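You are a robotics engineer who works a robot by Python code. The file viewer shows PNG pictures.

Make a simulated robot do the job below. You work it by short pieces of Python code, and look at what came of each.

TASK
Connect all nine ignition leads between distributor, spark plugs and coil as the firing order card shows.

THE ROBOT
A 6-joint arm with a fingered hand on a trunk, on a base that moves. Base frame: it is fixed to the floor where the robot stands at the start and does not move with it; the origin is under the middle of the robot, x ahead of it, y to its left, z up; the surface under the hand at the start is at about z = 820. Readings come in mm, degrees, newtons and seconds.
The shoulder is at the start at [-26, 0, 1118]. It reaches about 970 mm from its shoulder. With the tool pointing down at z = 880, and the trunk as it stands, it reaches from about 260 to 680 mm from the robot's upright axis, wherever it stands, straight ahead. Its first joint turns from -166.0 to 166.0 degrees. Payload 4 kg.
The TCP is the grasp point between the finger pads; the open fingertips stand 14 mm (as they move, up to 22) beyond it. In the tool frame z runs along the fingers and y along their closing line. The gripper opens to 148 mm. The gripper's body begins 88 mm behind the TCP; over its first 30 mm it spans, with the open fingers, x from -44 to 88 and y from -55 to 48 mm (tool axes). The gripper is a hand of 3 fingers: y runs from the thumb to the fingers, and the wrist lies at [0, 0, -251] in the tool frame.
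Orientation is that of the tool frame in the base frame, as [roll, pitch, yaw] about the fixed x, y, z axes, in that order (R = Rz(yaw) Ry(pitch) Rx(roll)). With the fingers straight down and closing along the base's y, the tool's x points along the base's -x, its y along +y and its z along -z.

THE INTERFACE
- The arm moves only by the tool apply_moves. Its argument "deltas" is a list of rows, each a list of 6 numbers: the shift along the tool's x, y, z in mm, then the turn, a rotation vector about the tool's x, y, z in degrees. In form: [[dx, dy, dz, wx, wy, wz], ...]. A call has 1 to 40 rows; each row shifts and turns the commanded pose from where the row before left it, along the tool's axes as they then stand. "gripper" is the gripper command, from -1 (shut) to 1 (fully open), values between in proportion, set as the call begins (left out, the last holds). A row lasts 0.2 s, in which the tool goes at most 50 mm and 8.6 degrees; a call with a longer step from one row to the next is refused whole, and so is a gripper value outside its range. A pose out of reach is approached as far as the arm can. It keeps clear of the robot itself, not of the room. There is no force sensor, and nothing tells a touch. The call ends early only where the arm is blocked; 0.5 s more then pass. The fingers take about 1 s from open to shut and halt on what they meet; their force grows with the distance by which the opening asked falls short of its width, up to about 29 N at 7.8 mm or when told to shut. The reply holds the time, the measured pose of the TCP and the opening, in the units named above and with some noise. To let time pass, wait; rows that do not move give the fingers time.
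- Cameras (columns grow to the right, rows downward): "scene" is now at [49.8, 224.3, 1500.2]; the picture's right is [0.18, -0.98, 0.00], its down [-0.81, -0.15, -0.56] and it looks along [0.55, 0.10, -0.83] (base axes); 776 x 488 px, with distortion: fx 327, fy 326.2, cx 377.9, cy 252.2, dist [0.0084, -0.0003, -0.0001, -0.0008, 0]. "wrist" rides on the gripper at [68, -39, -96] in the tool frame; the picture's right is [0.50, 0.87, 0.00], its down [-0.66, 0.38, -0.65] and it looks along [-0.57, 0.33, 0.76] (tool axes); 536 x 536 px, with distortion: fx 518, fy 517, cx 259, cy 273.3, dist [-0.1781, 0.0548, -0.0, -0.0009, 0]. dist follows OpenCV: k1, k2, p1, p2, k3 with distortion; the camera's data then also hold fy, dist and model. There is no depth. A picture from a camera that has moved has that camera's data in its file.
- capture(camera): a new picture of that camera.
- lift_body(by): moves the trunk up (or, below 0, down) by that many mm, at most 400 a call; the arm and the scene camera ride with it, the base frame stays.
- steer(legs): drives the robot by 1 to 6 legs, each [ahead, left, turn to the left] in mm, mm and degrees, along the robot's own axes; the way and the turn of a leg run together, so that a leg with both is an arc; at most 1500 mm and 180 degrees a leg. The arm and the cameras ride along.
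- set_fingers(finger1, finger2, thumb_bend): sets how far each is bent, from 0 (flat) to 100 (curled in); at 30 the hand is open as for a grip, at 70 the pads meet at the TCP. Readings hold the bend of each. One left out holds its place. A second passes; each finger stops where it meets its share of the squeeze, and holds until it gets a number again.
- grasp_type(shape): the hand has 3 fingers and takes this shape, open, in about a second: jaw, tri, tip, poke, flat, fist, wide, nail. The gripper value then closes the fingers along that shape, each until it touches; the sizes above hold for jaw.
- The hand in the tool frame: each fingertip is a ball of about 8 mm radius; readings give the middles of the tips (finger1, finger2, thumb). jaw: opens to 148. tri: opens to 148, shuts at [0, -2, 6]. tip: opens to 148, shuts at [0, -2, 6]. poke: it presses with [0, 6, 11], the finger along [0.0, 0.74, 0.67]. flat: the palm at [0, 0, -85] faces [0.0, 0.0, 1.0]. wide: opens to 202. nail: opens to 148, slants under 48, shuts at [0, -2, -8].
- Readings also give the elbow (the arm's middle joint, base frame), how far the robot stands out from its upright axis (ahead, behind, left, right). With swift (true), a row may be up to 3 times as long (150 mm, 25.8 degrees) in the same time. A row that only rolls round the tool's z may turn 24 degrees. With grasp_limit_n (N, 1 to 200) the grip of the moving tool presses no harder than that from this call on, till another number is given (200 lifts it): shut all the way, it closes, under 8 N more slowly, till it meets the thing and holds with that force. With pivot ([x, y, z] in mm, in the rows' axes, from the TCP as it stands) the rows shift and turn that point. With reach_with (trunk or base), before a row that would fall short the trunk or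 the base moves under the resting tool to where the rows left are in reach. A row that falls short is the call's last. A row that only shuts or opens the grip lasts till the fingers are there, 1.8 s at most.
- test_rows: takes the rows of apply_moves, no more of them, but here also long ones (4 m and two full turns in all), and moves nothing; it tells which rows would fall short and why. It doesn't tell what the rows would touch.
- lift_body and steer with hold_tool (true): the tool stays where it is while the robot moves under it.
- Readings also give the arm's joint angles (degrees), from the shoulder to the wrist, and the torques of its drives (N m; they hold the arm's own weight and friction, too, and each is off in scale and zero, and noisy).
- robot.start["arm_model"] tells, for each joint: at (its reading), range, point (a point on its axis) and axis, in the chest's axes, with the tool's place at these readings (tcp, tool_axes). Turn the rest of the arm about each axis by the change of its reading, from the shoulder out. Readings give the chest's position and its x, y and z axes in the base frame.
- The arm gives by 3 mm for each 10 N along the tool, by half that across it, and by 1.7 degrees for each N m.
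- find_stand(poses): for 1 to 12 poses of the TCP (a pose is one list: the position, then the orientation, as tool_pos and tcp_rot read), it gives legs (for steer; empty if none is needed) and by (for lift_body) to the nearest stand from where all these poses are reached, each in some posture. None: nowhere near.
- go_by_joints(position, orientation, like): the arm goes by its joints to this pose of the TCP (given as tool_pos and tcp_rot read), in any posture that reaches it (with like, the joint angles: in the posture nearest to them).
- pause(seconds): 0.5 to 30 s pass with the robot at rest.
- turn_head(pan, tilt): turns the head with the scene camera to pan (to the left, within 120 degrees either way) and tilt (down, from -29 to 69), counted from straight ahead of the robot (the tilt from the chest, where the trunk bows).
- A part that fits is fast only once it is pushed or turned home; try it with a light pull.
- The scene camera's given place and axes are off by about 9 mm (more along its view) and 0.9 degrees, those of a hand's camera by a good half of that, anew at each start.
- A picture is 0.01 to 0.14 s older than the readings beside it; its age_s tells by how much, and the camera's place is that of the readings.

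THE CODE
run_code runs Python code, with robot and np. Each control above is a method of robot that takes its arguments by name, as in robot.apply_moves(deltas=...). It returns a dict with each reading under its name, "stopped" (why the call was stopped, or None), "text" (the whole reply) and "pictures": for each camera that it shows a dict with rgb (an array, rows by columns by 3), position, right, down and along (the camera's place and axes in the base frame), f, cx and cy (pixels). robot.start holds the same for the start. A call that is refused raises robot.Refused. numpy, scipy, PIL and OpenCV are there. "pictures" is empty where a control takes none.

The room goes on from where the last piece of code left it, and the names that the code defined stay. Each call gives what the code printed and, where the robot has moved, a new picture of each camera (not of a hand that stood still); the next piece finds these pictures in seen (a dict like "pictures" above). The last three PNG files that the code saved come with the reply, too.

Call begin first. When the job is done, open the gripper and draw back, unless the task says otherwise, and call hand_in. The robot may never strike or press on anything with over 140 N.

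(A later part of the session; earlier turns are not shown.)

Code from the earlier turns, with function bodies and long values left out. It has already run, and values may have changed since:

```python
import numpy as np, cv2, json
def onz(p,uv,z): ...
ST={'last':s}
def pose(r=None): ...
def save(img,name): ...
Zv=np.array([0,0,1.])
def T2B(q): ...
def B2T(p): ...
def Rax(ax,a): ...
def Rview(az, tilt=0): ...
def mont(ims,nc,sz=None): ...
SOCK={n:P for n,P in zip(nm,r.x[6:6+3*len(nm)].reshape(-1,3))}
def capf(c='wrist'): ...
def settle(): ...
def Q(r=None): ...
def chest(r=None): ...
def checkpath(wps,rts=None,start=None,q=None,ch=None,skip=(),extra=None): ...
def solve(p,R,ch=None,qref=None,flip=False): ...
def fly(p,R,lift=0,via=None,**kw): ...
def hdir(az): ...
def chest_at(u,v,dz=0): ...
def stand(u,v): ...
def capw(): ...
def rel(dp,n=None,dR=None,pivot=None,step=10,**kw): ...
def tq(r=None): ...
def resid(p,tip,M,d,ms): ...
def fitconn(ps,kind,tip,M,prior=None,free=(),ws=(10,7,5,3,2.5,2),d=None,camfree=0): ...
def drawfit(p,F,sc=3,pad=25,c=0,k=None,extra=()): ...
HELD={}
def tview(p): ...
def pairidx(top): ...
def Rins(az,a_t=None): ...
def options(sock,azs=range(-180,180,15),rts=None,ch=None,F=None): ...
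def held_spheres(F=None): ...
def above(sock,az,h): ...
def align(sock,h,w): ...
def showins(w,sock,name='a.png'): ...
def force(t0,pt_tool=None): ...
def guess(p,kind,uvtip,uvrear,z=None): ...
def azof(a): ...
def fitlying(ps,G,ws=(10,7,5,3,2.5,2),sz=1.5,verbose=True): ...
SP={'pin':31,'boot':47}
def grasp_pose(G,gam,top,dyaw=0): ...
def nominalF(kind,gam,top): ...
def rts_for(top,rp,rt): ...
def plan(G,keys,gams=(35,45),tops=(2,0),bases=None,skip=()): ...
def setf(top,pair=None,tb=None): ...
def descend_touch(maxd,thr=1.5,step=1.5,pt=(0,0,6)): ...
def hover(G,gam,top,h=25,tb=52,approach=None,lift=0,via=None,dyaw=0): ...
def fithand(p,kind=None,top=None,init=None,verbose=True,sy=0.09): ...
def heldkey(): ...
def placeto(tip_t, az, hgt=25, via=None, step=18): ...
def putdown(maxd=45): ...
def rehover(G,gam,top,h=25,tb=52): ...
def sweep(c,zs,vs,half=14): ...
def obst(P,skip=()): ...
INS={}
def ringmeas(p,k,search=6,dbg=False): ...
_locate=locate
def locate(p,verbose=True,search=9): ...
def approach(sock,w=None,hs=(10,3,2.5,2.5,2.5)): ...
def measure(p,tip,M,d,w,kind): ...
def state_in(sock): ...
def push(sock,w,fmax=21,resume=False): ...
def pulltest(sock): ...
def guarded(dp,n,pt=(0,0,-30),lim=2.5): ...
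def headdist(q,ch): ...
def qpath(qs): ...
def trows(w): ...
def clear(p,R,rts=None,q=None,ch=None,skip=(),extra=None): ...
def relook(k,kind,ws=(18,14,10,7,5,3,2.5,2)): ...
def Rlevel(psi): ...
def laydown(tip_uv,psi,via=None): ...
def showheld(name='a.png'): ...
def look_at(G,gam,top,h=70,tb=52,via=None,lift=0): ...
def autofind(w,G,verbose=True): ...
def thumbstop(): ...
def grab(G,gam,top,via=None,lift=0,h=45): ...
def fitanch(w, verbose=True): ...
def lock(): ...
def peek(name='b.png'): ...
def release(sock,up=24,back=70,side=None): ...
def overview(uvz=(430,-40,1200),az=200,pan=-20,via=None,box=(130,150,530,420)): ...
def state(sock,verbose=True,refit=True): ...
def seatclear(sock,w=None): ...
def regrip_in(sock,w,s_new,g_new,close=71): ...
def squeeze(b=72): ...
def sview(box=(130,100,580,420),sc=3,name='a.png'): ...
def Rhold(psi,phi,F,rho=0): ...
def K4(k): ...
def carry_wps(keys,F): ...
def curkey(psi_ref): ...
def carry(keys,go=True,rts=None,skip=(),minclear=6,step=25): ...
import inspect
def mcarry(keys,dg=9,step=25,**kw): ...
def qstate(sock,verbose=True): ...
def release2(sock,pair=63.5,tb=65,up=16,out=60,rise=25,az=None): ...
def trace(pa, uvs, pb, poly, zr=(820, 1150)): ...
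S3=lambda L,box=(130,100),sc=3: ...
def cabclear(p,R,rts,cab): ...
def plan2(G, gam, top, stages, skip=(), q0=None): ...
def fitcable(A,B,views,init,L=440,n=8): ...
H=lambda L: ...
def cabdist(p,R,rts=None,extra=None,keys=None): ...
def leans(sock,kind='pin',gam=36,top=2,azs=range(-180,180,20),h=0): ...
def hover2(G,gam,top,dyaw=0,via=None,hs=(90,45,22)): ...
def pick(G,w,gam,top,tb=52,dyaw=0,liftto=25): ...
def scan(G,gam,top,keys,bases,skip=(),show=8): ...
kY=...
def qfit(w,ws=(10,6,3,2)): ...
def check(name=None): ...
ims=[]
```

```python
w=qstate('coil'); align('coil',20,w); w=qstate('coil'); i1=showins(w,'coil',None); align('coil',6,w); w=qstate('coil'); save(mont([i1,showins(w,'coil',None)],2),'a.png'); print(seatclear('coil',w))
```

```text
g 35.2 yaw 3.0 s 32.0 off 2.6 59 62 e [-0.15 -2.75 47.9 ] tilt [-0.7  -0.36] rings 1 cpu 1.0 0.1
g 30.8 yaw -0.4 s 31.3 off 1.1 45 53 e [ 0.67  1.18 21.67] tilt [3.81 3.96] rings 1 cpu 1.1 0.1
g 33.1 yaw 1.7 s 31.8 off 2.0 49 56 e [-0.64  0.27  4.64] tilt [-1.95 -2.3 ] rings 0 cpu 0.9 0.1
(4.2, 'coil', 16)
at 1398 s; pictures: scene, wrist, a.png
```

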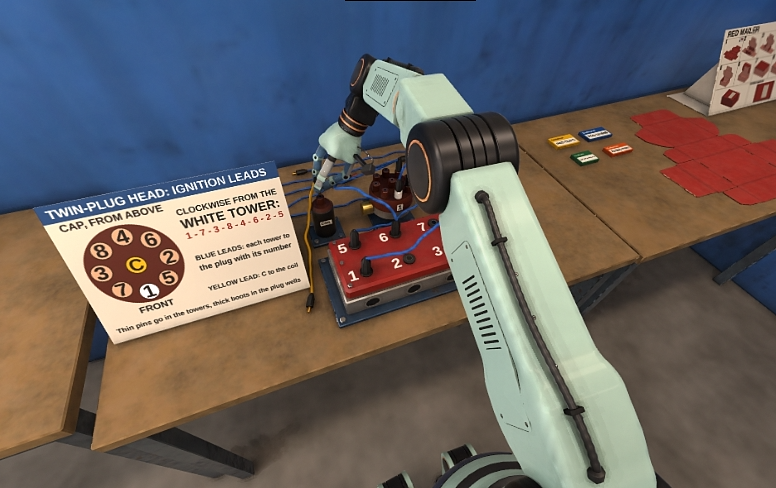

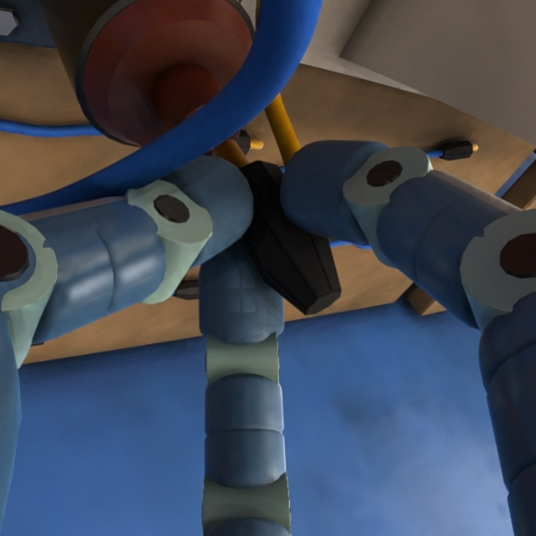

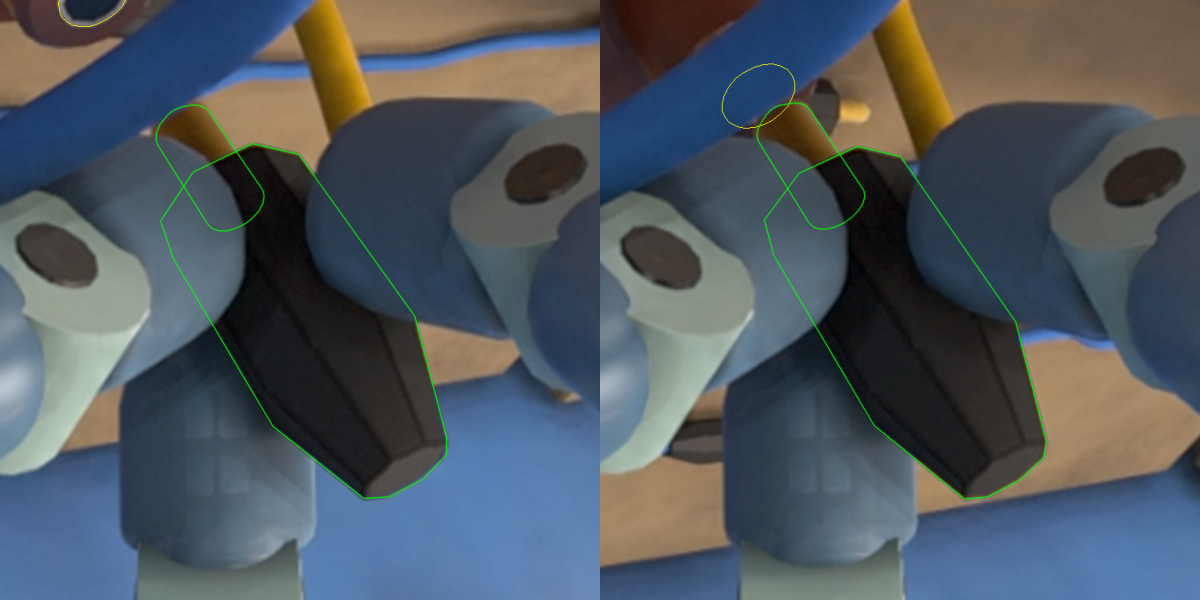

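```python
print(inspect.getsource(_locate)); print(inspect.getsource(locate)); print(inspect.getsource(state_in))
rel([0,0,30],step=10); settle(); F=fitanch(capw()); HELD['F']=F
def state_fixed(sock):
    w=locate(capw(),True); F=HELD['F']; w['tipw']=w['cp']+w['cR']@F['tip']; w['aw']=w['cR']@F['a']; w['e']=w['tipw']-SOCK[sock]
    print('e',B2T(w['e']),'tilt',np.degrees(B2T(w['aw'])[:2]),'rings',w['nr']); return w
w=state_fixed('coil'); align('coil',32,w); w=state_fixed('coil'); i1=showins(w,'coil',None); pA=pose()[0].copy(); eA=w['e'].copy()
rel([0,0,-7]); settle(); w=state_fixed('coil'); save(mont([i1,showins(w,'coil',None)],2),'a.png')
```

```text
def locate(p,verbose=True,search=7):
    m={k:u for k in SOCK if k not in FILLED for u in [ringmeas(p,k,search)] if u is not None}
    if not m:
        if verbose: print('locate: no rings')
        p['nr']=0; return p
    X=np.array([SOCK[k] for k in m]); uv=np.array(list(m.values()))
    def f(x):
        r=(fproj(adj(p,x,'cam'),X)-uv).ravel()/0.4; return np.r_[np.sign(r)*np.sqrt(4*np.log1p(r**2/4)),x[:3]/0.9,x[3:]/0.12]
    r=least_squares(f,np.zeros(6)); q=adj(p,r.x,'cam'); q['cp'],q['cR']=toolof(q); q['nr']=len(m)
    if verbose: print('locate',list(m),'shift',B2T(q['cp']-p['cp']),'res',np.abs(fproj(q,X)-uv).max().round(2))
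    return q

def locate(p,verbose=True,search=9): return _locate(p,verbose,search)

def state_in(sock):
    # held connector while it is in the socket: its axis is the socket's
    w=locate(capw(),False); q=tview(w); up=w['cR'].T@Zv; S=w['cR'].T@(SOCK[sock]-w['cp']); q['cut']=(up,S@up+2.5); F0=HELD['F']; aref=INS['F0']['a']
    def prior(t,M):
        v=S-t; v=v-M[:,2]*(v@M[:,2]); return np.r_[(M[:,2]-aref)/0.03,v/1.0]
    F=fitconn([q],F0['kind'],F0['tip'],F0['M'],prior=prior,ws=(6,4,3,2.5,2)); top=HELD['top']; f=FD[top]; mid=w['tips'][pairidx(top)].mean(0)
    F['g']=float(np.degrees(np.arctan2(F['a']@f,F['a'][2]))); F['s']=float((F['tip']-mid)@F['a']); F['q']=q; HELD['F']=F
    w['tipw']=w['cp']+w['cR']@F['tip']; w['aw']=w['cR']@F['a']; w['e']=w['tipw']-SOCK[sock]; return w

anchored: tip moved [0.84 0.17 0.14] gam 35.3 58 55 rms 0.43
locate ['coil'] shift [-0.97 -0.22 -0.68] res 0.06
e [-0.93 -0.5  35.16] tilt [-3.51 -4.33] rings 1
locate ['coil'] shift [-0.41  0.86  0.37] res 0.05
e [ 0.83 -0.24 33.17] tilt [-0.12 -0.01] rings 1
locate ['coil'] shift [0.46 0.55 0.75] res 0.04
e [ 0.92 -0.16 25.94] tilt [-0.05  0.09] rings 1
at 1401 s; pictures: scene, wrist, a.png
```

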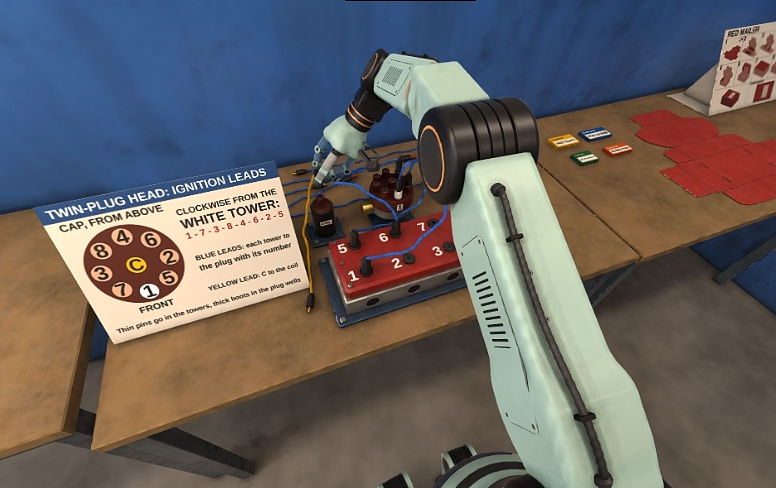

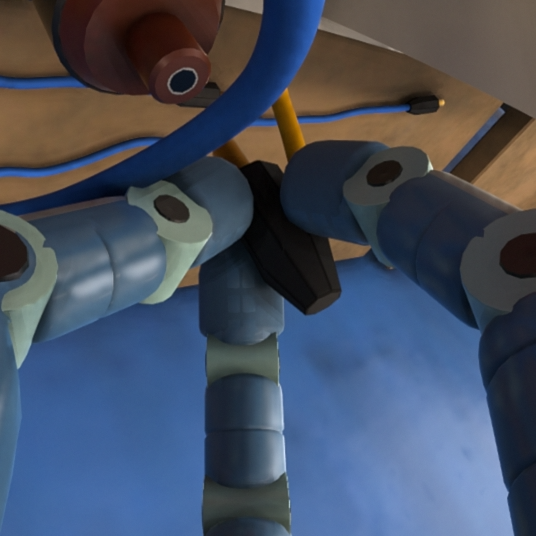

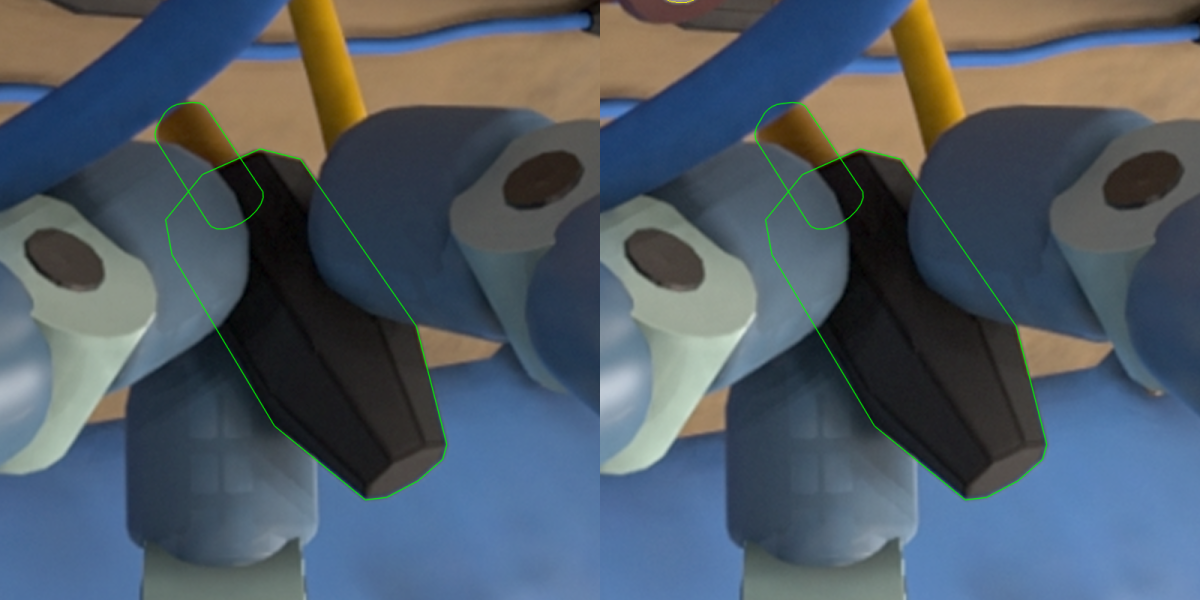

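```python
rel(-w['e']+Zv*2.5,step=6); settle(); w['cp']=w['cp']-w['e']+Zv*2.5; w['e']=Zv*2.5; HELD['anch']=True; w=push('coil',w)
```

```text
slipping
1.0:-0.0N(0.0) 1.7:0.3N(0.1) 5.3:1.8N(1.1) 6.8:4.4N(1.4) 9.3:4.0N(1.0) 9.7:6.0N(0.9) 9.0:7.0N(1.2) 11.1:9.3N(2.0) 11.2:10.6N(1.8) 11.2:11.4N(2.3) 12.3:11.1N(1.4) 10.7:11.7N(2.3) 11.8:11.3N(1.6)
F [ 1.43 -0.82 11.34] e [  0.32  -0.17 -11.77] g 35.6 s 26.0 35 35 rings 0
bend [65.0, 64.0, 69.0] r [15.75 15.74  9.7 ] z [8.  9.5 6. ] side [ 2.68  1.93 -0.1 ] gap 8.4
at 1416 s; pictures: scene, wrist, b.png
```

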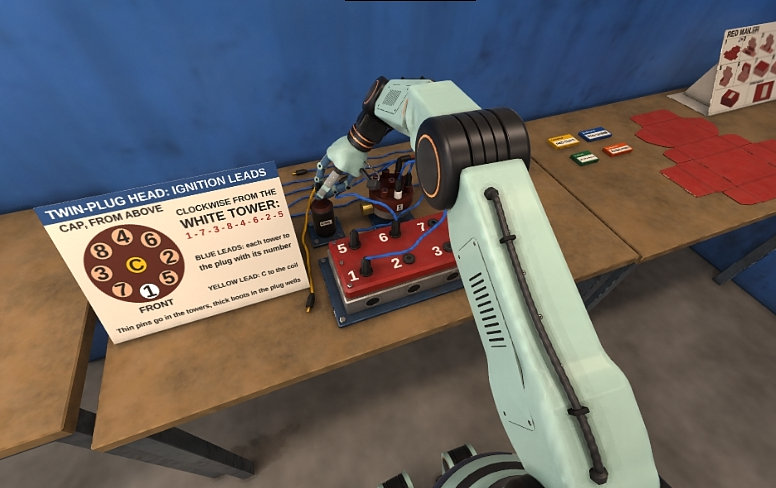

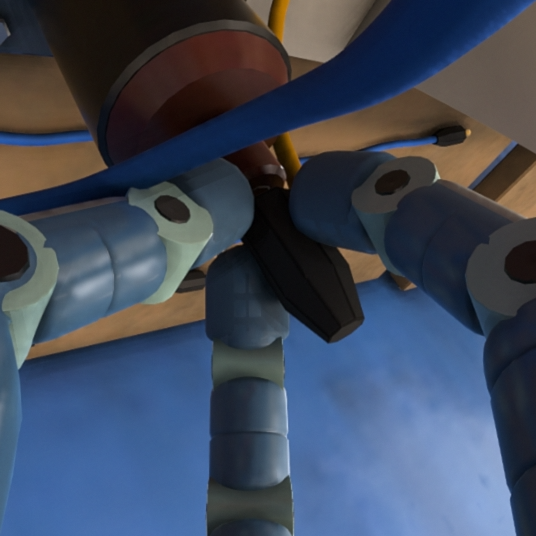

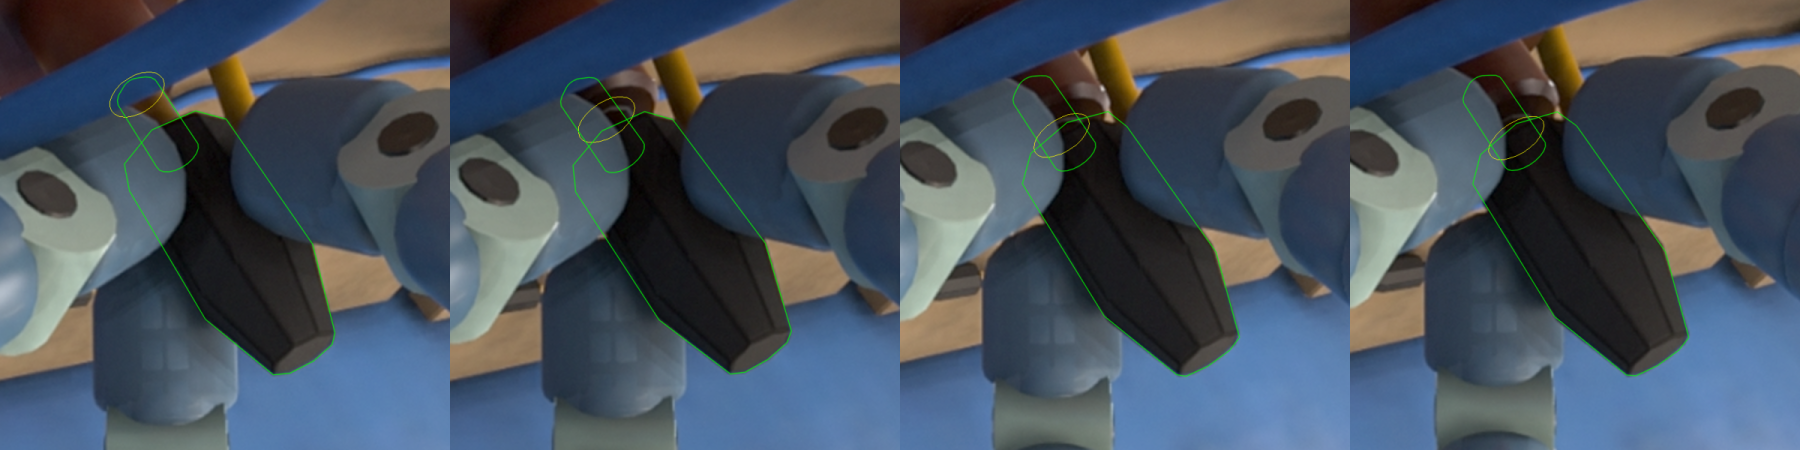

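```python
rel([0,0,3.5]); settle(); print(force(INS['t0'])); setf(2,None,64); HELD['anch']=False; w=state_in('coil'); w['e'][2]=-11.2; w=regrip_in('coil',w,38,35,close=72); showins(w,'coil')
```

```text
[1.13 0.63 5.65]
shift [ 1.62  1.32 11.83] (9.4, 'coil', 16)
bend [66.0, 65.0, 64.0] r [14.03 16.92 19.1 ] z [8.5 9.4 5.6] side [-2.1   2.49  0.6 ] gap 12.5
e [ -0.56  -0.74 -10.35] g 35.3 s 36.7 33 41 F [0.61 0.35 5.54]
at 1423 s; pictures: scene, wrist, a.png
```

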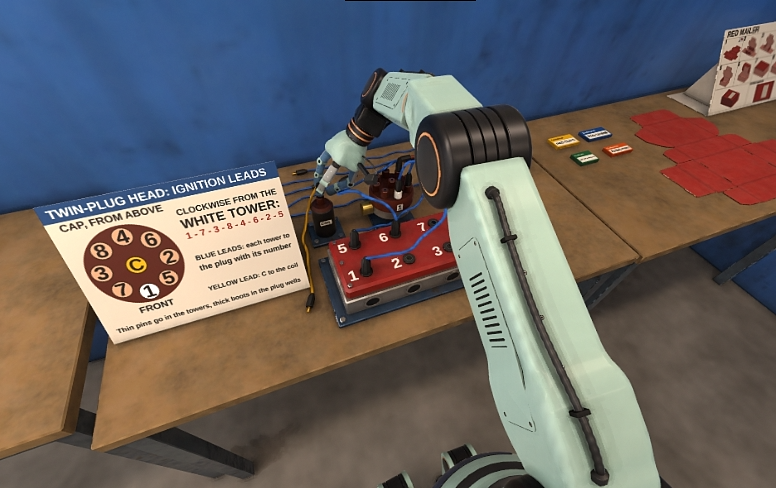

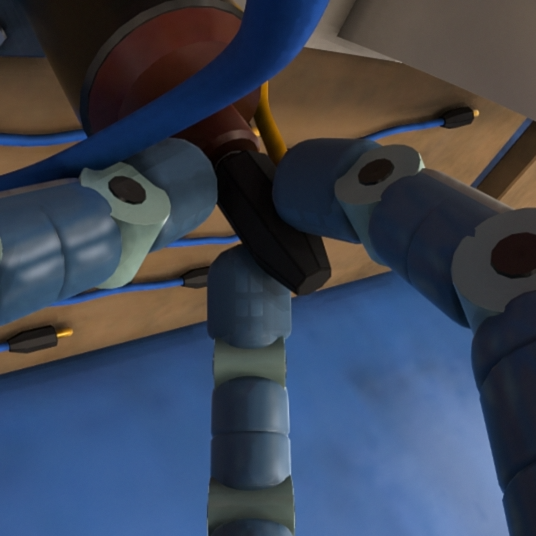

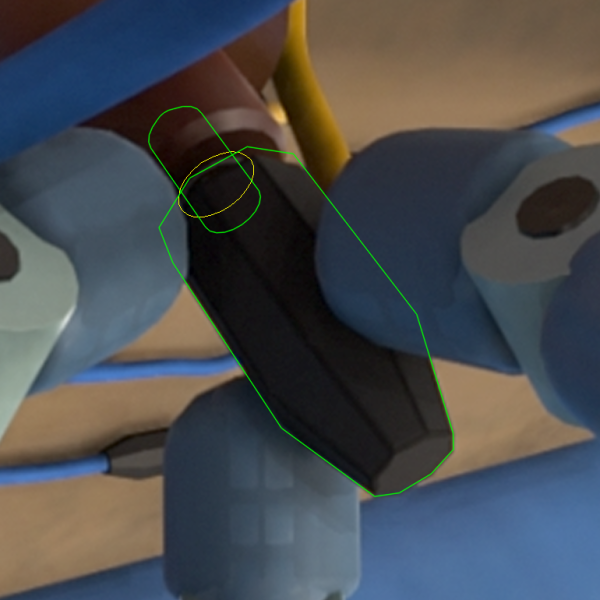

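```python
w=push('coil',w,resume=True)
```

```text
HOME
10.5:7.4N(0.6) 10.5:10.8N(0.5) 14.3:9.2N(0.3) 15.8:9.1N(0.3) 14.6:11.5N(0.1) 15.4:13.2N(0.7)
F [ 0.71  0.   13.16] e [  0.35  -1.15 -15.39] g 35.3 s 35.9 39 42 rings 0
bend [66.0, 64.0, 64.0] r [13.53 17.25 19.1 ] z [ 8.1 10.   5.6] side [-0.77  0.72  0.6 ] gap 12.6
at 1428 s; pictures: scene, wrist, b.png
```

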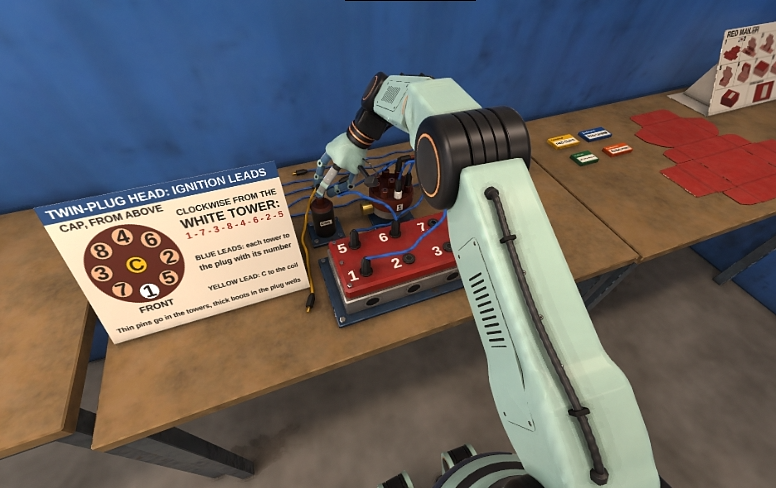

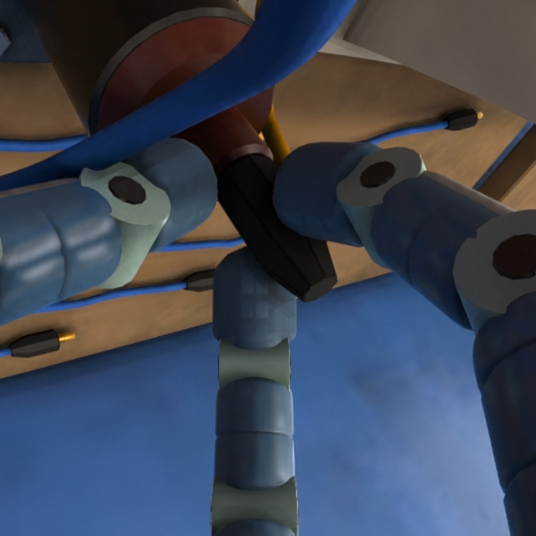

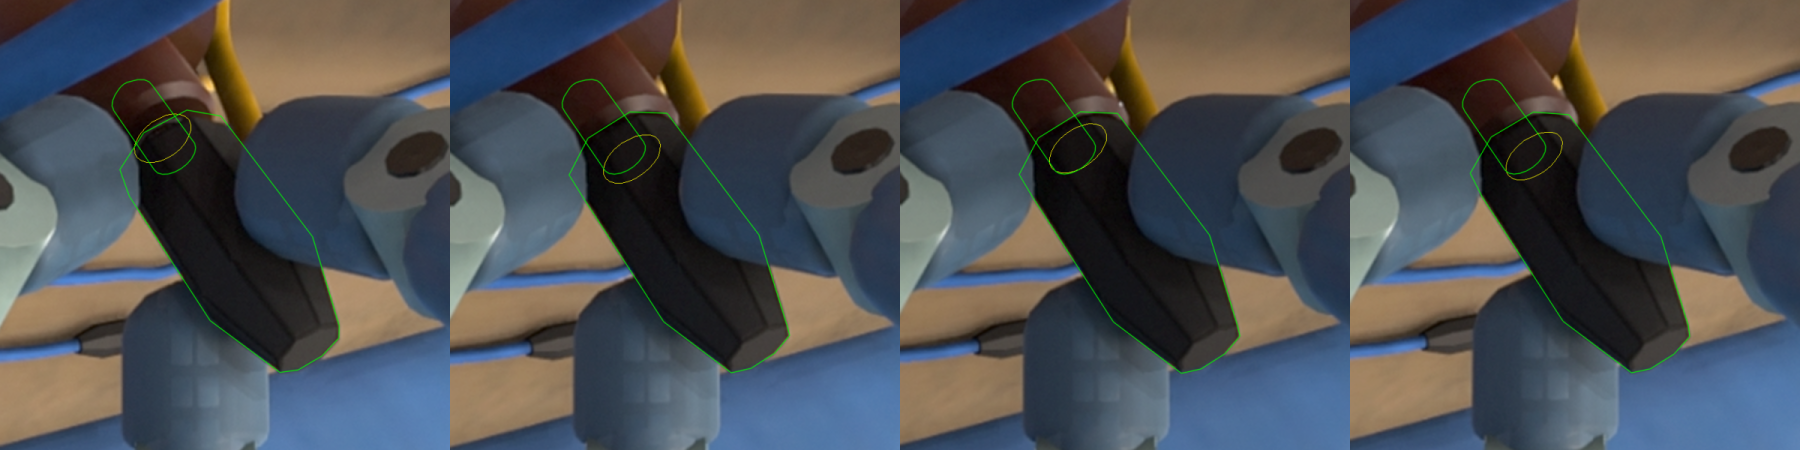

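```python
ok=pulltest('coil')
if ok:
    print(release('coil',up=60,back=40)); rel(Zv*50,step=20); w=capw(); save(w['rgb'],'b.png')
    fly(T2B([400,380,1150]),Rview(200,0),via=[T2B([520,350,1160])]); setf(2,40,40); settle(); w=capw(); s_=sview((200,100,520,380),4)
```

```text
pull 15.4:7.6N 15.8:2.6N 15.1:-0.8N 15.0:-4.0N holds | now 15.4:3.9N
True
at 1450 s; pictures: scene, wrist, b.png, a.png
```

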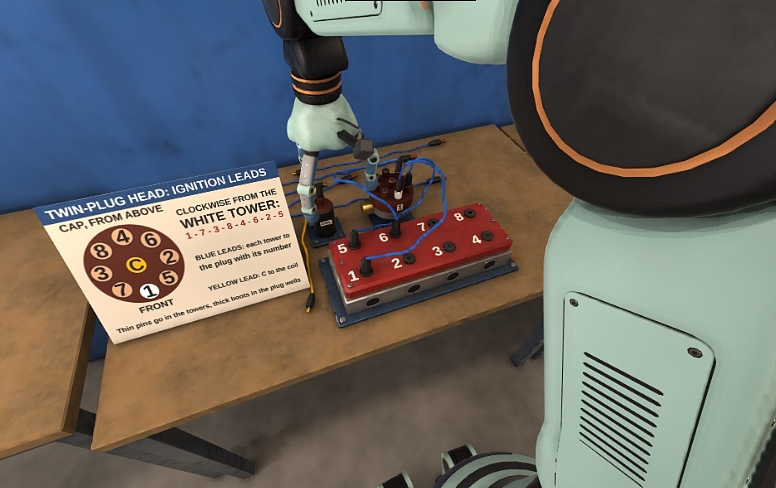

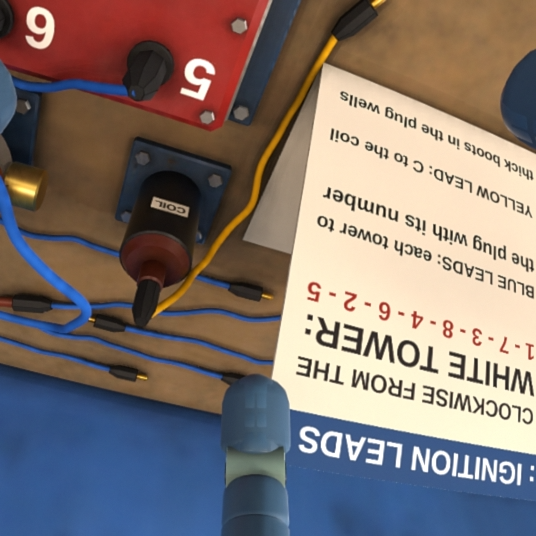

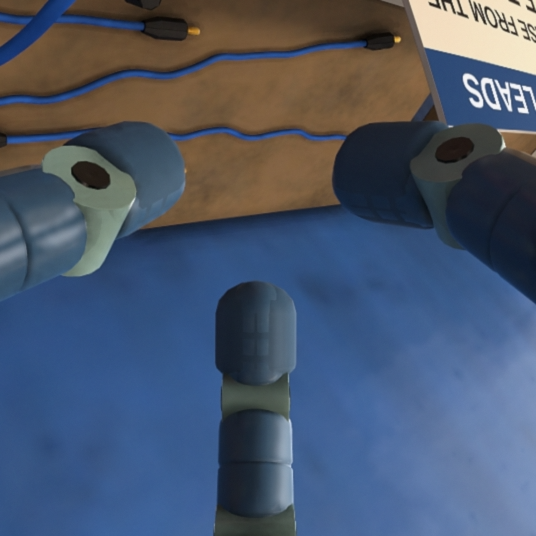

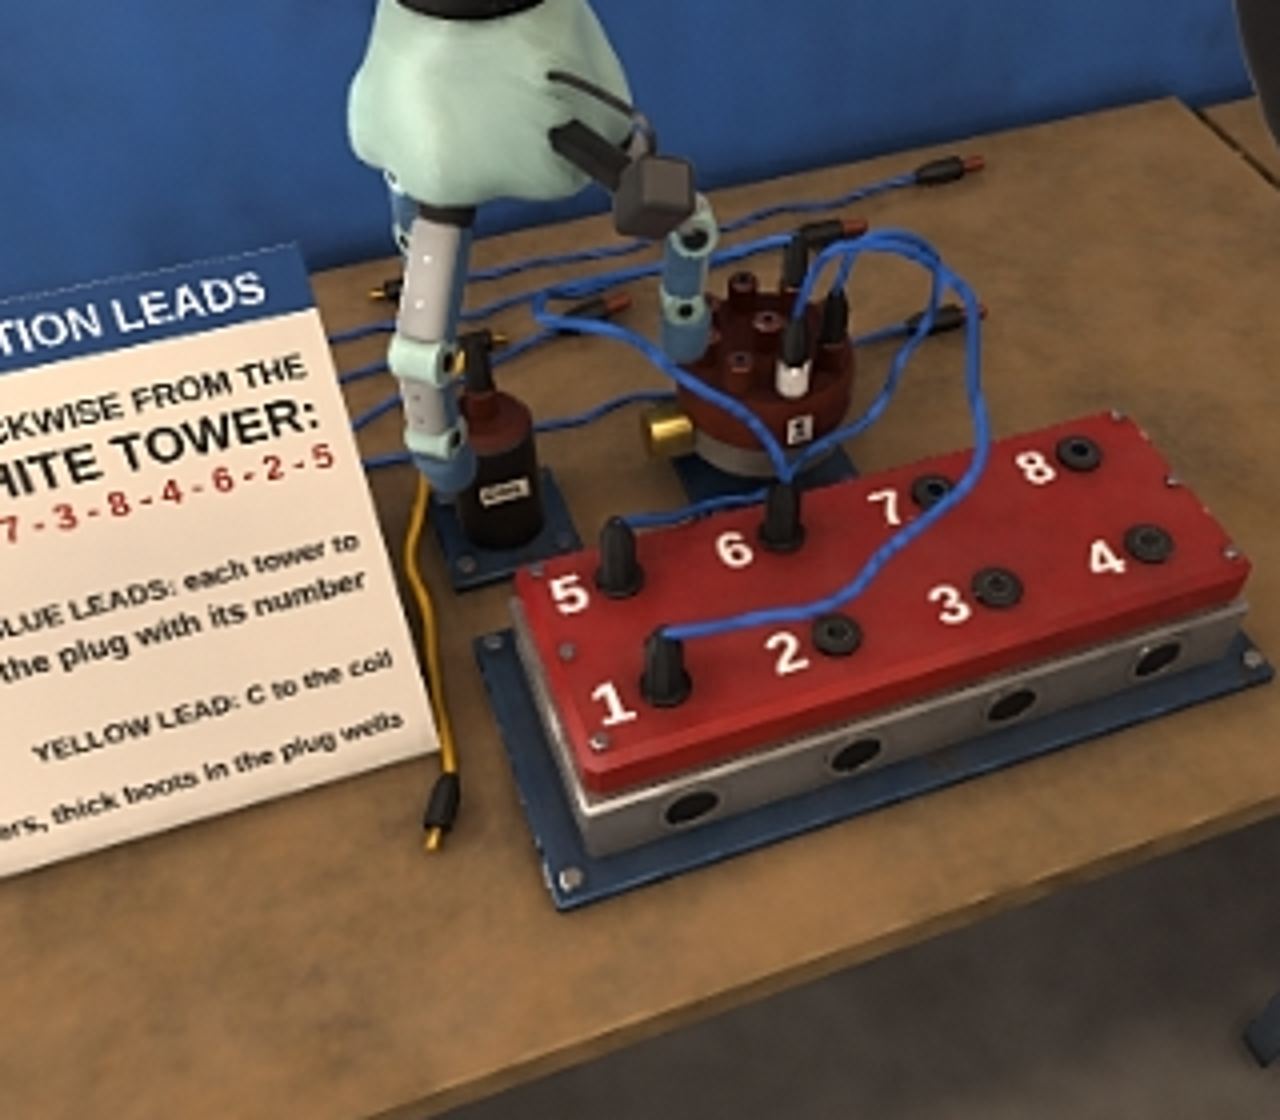

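```python
rel(T2B([-70,50,-40]),step=25); settle(); w=capw(); G=dict(kind='pin',tip=T2B([385,478,826.4]),a=hdir(150),z=826.4); G=autofind(w,G); save(drawfit(w,G,k=0),'a.png'); save(w['rgb'],'b.png')
for gam in (35,45,55,65,75,85):
    p,R=grasp_pose(G,gam,2); so=solve(p,R); print(gam,clear(p,R,rts_for(2,24,41),so[0] if so else None,skip=('table',)),so[:1])
for tip,az in (((292,485),160),((300,510),155),((280,450),166),((290,500),165),((290,500),175)):
    G2=dict(G,tip=T2B(list(tip)+[826.4]),a=hdir(az))
    for gam in (33,38,43):
        p,R=grasp_pose(G2,gam,2); so=solve(p,R,chest_at(-60,400)); print(tip,az,gam,clear(p,R,rts_for(2,24,41),so[0] if so else None,chest_at(-60,400),skip=('table',)),so[:1])
```

```text
pin tip [382.16 473.14 826.31] az 152.0 pitch -0.1 roll 20 n 35 24 rms 0.86
Traceback (most recent call last):
  File "code164", line 3, in <module>
    p,R=grasp_pose(G,gam,2); so=solve(p,R); print(gam,clear(p,R,rts_for(2,24,41),so[0] if so else None,skip=('table',)),so[:1])
                                                      ~~~~~^^^^^^^^^^^^^^^^^^^^^^^^^^^^^^^^^^^^^^^^^^^^^^^^^^^^^^^^^^^^
  File "code59", line 6, in clear
    c=_clear(p,R,rts,q,ch,skip,extra)
  File "code19", line 51, in clear
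    _,_,pts,_=fk(q,ch,True); el=pts[2]; wr=pts[4]; sh=pts[1]
              ~~^^^^^^^^^^^
  File "code18", line 11, in fk
    R=ch[1].copy();t=ch[0].copy();pts=[];axs=[]
      ~~^^^
TypeError: 'NoneType' object is not subscriptable
at 1452 s; pictures: scene, wrist, a.png, b.png
```

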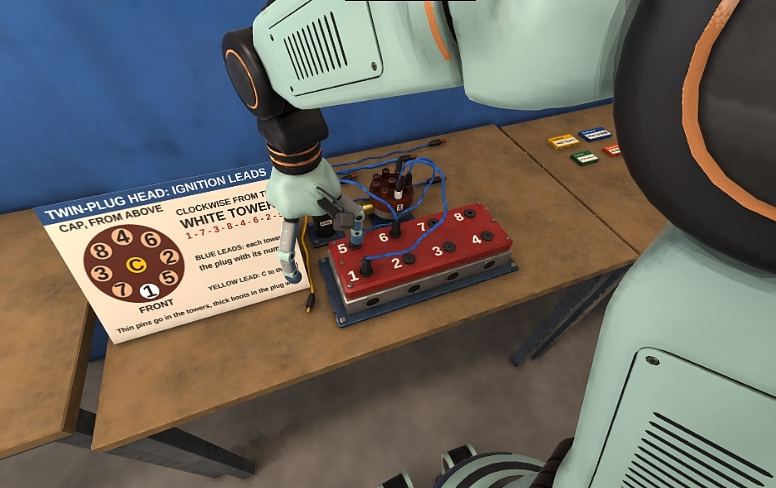

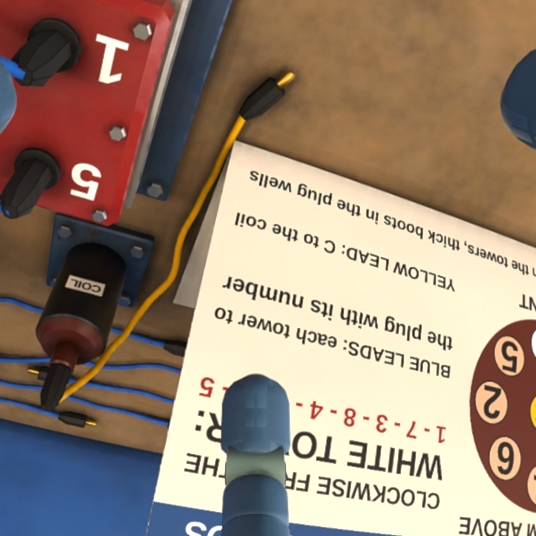

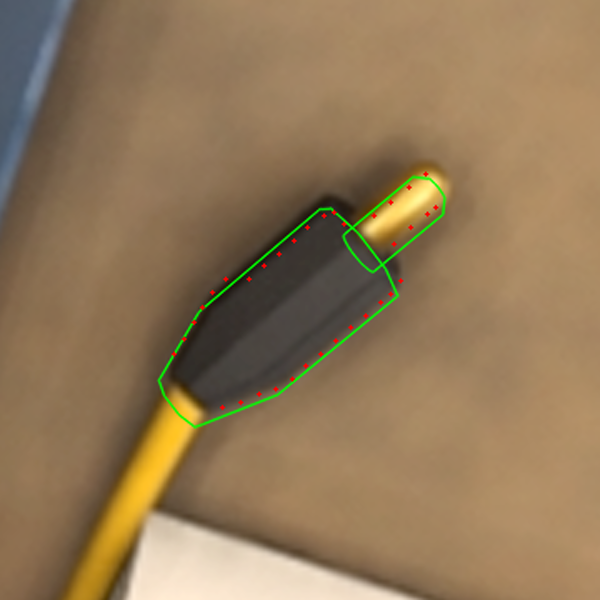

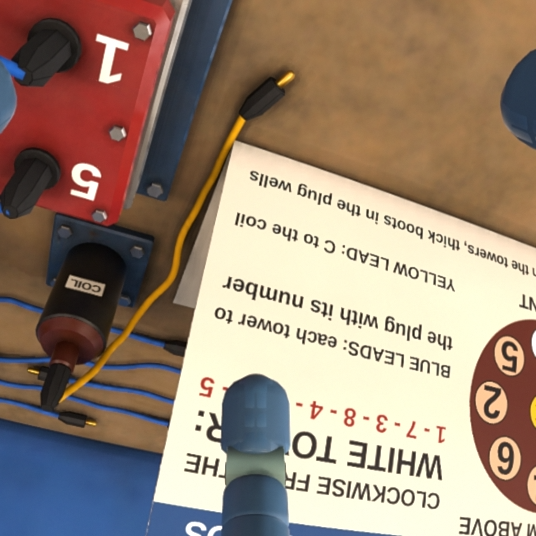

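```python
ch=chest()
for gam in (35,45,55,65,75,85):
    p,R=grasp_pose(G,gam,2); so=solve(p,R); print(gam,clear(p,R,rts_for(2,24,41),so[0] if so else None,ch,skip=('table',)),so[:1])
ch=chest_at(-60,400)
for tip,az in (((292,485),160),((300,510),155),((280,450),166),((290,500),165),((290,500),175)):
    G2=dict(G,tip=T2B(list(tip)+[826.4]),a=hdir(az))
    for gam in (33,38,43):
        p,R=grasp_pose(G2,gam,2); so=solve(p,R,ch); print(tip,az,gam,clear(p,R,rts_for(2,24,41),so[0] if so else None,ch,skip=('table',)),so[:1])
```

```text
35 (-49.5, 'in_coil', 40) [array([ -6.23,  74.34,  38.68,  28.26, 106.25,  30.77])]
45 (-21.3, 'card', 5) [array([-7.71, 64.4 , 54.53, 23.67, 91.65, 28.58])]
55 (-16.0, 'card', 36) [array([-9.6 , 56.59, 66.68, 19.83, 78.24, 28.89])]
65 (-9.3, 'card', 40) [array([-11.92,  50.09,  77.05,  15.7 ,  65.31,  31.2 ])]
75 (0.9, 'card', 4) [array([-14.68,  44.78,  86.17,  10.24,  52.77,  35.98])]
85 (4.6, 'plate', 9) [array([-17.87,  40.7 ,  94.21,   1.74,  40.91,  44.7 ])]
(292, 485) 160 33 (-11.9, 'card', 43) [array([ 0.27, 60.45, 71.97, 16.73, 94.69, 12.58])]
(292, 485) 160 38 (-14.4, 'card', 43) [array([-0.17, 56.74, 76.95, 15.94, 88.51, 12.5 ])]
(292, 485) 160 43 (-19.6, 'card', 40) [array([-0.68, 53.15, 81.82, 15.21, 82.29, 12.59])]
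(300, 510) 155 33 (-17.0, 'card', 43) [array([-0.23, 60.44, 72.  , 21.16, 93.52, 15.93])]
(300, 510) 155 38 (-20.9, 'card', 40) [array([-0.78, 56.79, 76.83, 20.17, 87.47, 15.88])]
(300, 510) 155 43 (-26.0, 'card', 40) [array([-1.42, 53.27, 81.54, 19.23, 81.39, 16.05])]
(280, 450) 166 33 (-13.4, 'engine', 30) [array([ 1.25, 59.9 , 73.34, 11.02, 94.97,  7.99])]
(280, 450) 166 38 (-11.9, 'engine', 30) [array([ 0.97, 56.17, 78.37, 10.52, 88.71,  7.93])]
(280, 450) 166 43 (-10.7, 'plate', 9) [array([ 0.63, 52.55, 83.3 , 10.06, 82.41,  7.97])]
(290, 500) 165 33 (-45.0, 'card', 40) [array([-2.94, 61.15, 70.29, 14.99, 95.88, 12.05])]
(290, 500) 165 38 (-48.5, 'card', 40) [array([-3.34, 57.38, 75.42, 14.22, 89.6 , 11.95])]
(290, 500) 165 43 (-28.5, 'card', 40) [array([-3.81, 53.74, 80.42, 13.51, 83.3 , 12.02])]
(290, 500) 175 33 (-74.4, 'card', 40) [array([-6.62, 62.69, 66.67,  9.48, 98.83,  8.74])]
(290, 500) 175 38 (-54.9, 'card', 40) [array([-6.91, 58.76, 72.19,  8.9 , 92.29,  8.63])]
(290, 500) 175 43 (-34.5, 'card', 40) [array([-7.23, 54.98, 77.53,  8.36, 85.76,  8.65])]
at 1452 s; pictures: none, as the robot has not moved
```

```python
ch=chest_at(-40,400)
for tip,az in (((335,525),135),((330,520),140),((340,530),128),((320,510),145)):
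    G2=dict(G,tip=T2B(list(tip)+[826.4]),a=hdir(az))
    print(tip,az,[(gam,clear(*grasp_pose(G2,gam,2),rts_for(2,15,41),solve(*grasp_pose(G2,gam,2),ch)[0],ch,skip=('table',))) for gam in (35,40,45,50,60)])
stand(-40,380); SP['pin']=33; G,w=hover2(G,80,2,hs=(90,45,22)); p,R=grasp_pose(G,80,2); print(clear(p,R,rts_for(2,24,41),skip=('table',)))
```

```text
(335, 525) 135 [(35, (-13.1, 'in_w5', 40)), (40, (-6.4, 'in_w5', 40)), (45, (6.3, 'in_w5', 40)), (50, (4.6, 'card', 40)), (60, (29.2, 'plate', 12))]
(330, 520) 140 [(35, (-4.5, 'engine', 38)), (40, (3.8, 'in_w5', 40)), (45, (5.8, 'card', 40)), (50, (-1.1, 'card', 40)), (60, (27.2, 'plate', 12))]
(340, 530) 128 [(35, (-32.3, 'in_w5', 40)), (40, (-20.1, 'in_w5', 40)), (45, (-3.2, 'in_w5', 40)), (50, (15.4, 'in_w5', 40)), (60, (31.4, 'plate', 12))]
(320, 510) 145 [(35, (-3.1, 'engine', 38)), (40, (5.8, 'card', 38)), (45, (1.4, 'card', 40)), (50, (-1.3, 'card', 40)), (60, (22.8, 'plate', 12))]
base (array([-41.1, 382.1]), 0.29999999999999893) None
pin tip [379.89 473.68 827.05] az 151.8 pitch 4.0 roll -7 n 77 62 rms 0.71
pin tip [378.78 474.43 826.5 ] az 152.3 pitch 1.9 roll -0 n 85 64 rms 0.73
pin tip [379.42 473.99 827.87] az 152.3 pitch 1.9 roll 1 n 107 82 rms 0.77
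(4.6, 'plate', 10)
at 1464 s; pictures: scene, wrist, a.png
```

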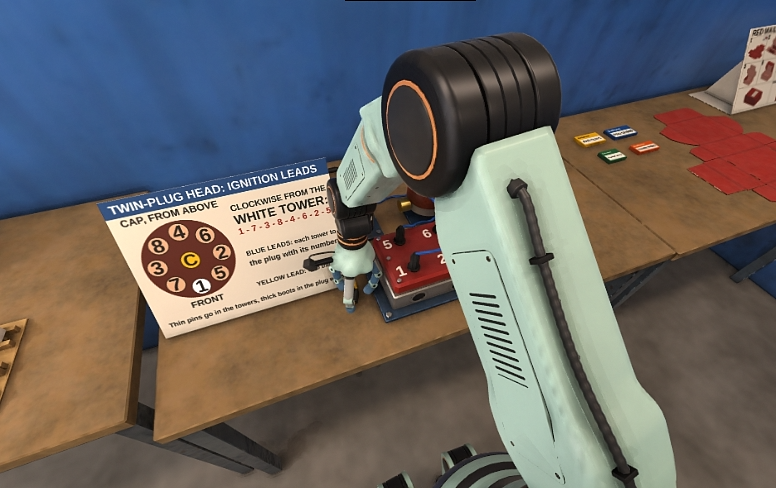

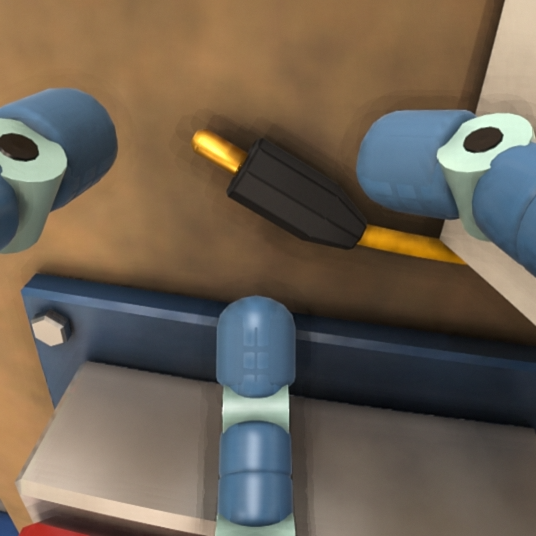

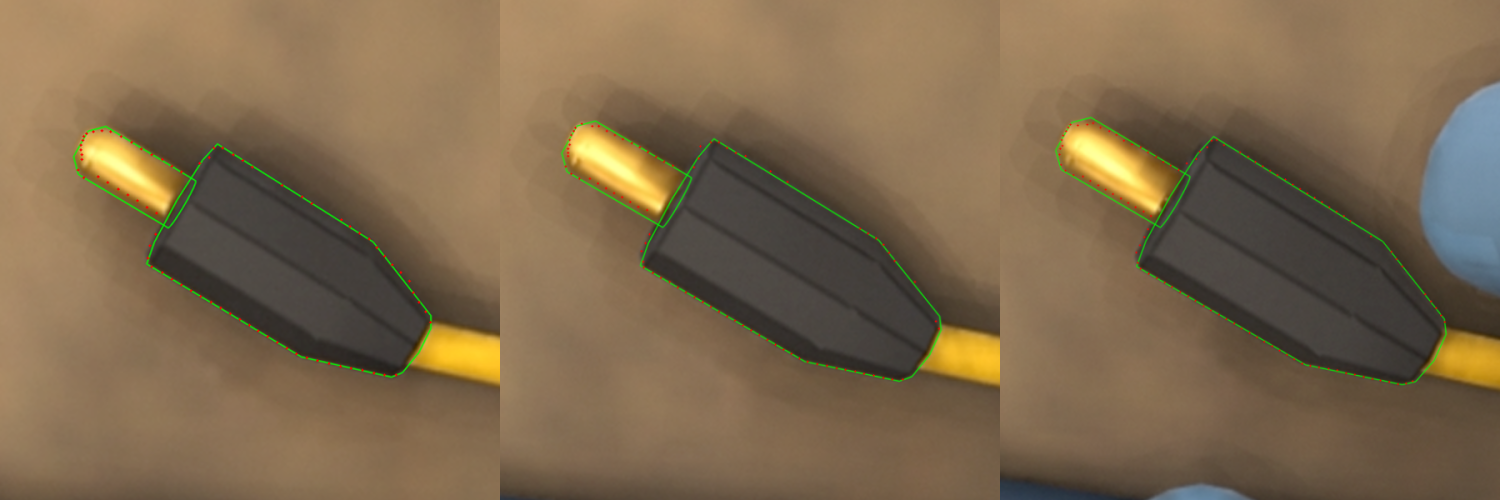

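```python
w=pick(G,w,80,2,liftto=20); SP['pin']=32.5; i1=showheld(None); print(curkey(150))
ok=mcarry([([335,470,860],158,0,0),([322,506,850],144,0,0)],dg=15); print(curkey(150)); print(force(tq()))
```

```text
(6.1, 'card', 4)
pre [21.36 21.62] touch after 5.0 [0.99 0.23 1.75] [20.55 21.62]
in hand: tip [ -0.14 -26.98  15.25] gam 87.8 yaw 0.4 s 34.1 off [0.53 4.83] n 91 75 rms 0.71
bend [64.0, 64.0, 52.0] r [15.24 16.77 41.  ] z [8.8 9.4 5.8] side [-0.6   1.95  0.3 ] gap 35.1
(array([378.05, 478.23, 845.72]), 151.98703734994461, -8.056039156189025, -0.17235621104322263)
  gam 88.4 yaw 0.5 s 33.9 off 4.1 78 91 side [-0.6  1.9  0.3] r [15.2 16.8 41. ]
  gam 85.9 yaw 1.1 s 33.9 off 3.4 80 93 side [-1.4  1.9  0.3] r [15.9 16.8 41. ]
(array([322.13, 504.59, 847.56]), 143.61285471523323, 2.68066846530914, -0.22703865850829175)
[0. 0. 0.]
at 1482 s; pictures: scene, wrist, b.png
```

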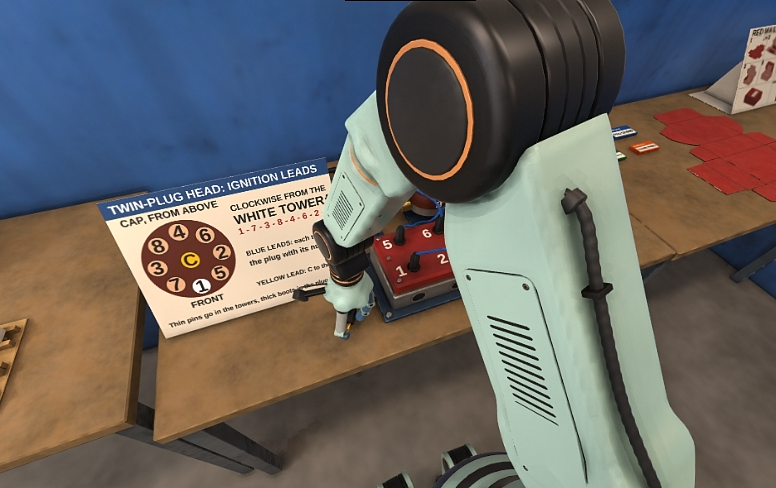

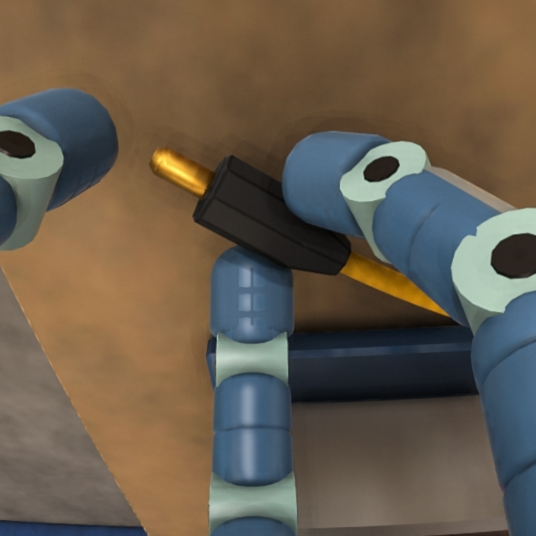

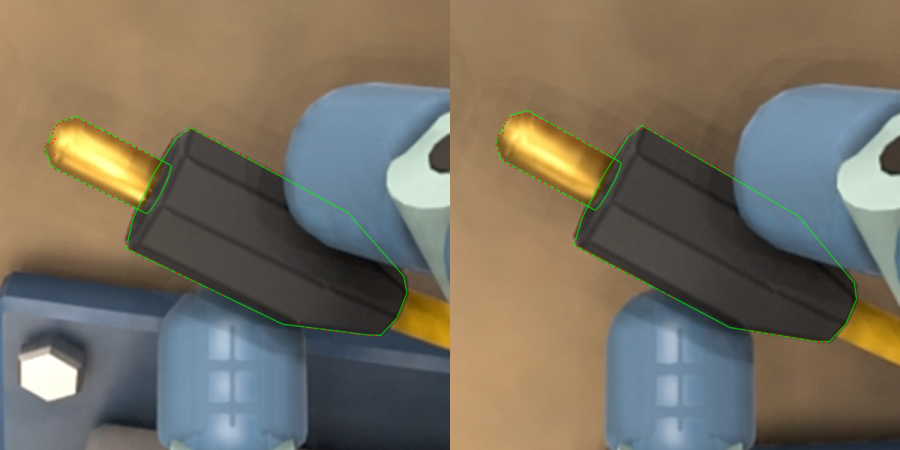

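```python
def toolelev(): return float(np.degrees(np.arcsin(-pose()[1][2,2])))
def pivot_table(gto,step=7,fz=3.0,zs=828):
    p,R=pose(); t=np.array(ST['last']['fingertips'])[pairidx(HELD['top'])]@R.T+p; h=t[:,2].min()-zs
    if h>9: rel([0,0,-(h-9)],step=8); settle()
    dd,Fo,t0=descend_touch(18,thr=fz,step=1.2); print('touch',dd,Fo); ims=[]
    while toolelev()>gto+1:
        p,R=pose(); tp=np.array(ST['last']['fingertips'])[pairidx(HELD['top'])]; mid=p+R@tp.mean(0); hd=azof(R@HELD['F']['a']); an=min(step,toolelev()-gto)
        dR=Rax(np.cross(hdir(hd),Zv),an); p1=mid+dR@(p-mid); c=checkpath([(p1,dR@R)],skip=('table',))
        if c['clear'][0]<1.5: print('stop',c); break
        rel([0,0,0],dR=dR,pivot=mid); settle()
        F0=HELD['F']; dT=R.T@dR.T@R; m=tp.mean(0); HELD['F']=dict(F0,tip=m+dT@(F0['tip']-m),M=dT@F0['M'],a=dT@F0['a'])
        F,im=check(); HELD['F']=F; ims.append(im); t=np.array(ST['last']['fingertips'])[pairidx(HELD['top'])]@pose()[1].T+pose()[0]; print('   elev %.0f tips z'%toolelev(),t[:,2].round(1),'F',force(t0,(0,0,6)))
        if F['inl']<0.65*F['n']: break
    save(mont(ims,4,(400,400)),'b.png')
pivot_table(40)
```

```text
touch 10.799999999999999 [-0.05 -2.02  5.96]
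  gam 63.6 yaw 2.9 s 33.9 off -2.2 19 23 side [-1.6 -0.5  0.3] r [20.4 14.4 41. ]
   elev 82 tips z [834.8 828.6] F [-1.17 -2.37  5.51]
  gam 64.6 yaw 8.4 s 39.5 off 0.7 85 107 side [ 7.5 -1.4  0.3] r [23.3 10.8 41. ]
   elev 75 tips z [848.1 832. ] F [ 0.47  0.09 -2.74]
  gam 64.9 yaw 12.5 s 39.6 off 0.8 84 103 side [ 7.5 -1.4  0.3] r [23.3 10.8 41. ]
   elev 68 tips z [846.5 831.8] F [ 0.35 -0.04 -3.77]
  gam 62.2 yaw 13.7 s 39.9 off 0.7 102 110 side [ 7.5 -1.4  0.3] r [23.3 10.8 41. ]
   elev 61 tips z [846.1 833.3] F [ 0.08  0.24 -4.49]
  gam 56.4 yaw 14.3 s 40.3 off 0.3 103 114 side [ 7.5 -1.4  0.3] r [23.3 10.8 41. ]
   elev 54 tips z [845.2 834. ] F [-0.12  0.37 -4.83]
  gam 49.4 yaw 14.9 s 40.6 off -0.3 98 110 side [ 7.5 -1.4  0.3] r [23.3 10.8 41. ]
   elev 47 tips z [845.2 835.7] F [-0.47  0.77 -5.37]
stop {'ok': True, 'qm': 38.6, 'clear': (-11.5, 'in_w5', 40), 'q': array([ 3.17, 50.64, 89.17, 31.75, 76.35, 10.34]), 'dq': np.float64(3.7)}
at 1503 s; pictures: scene, wrist, b.png
```

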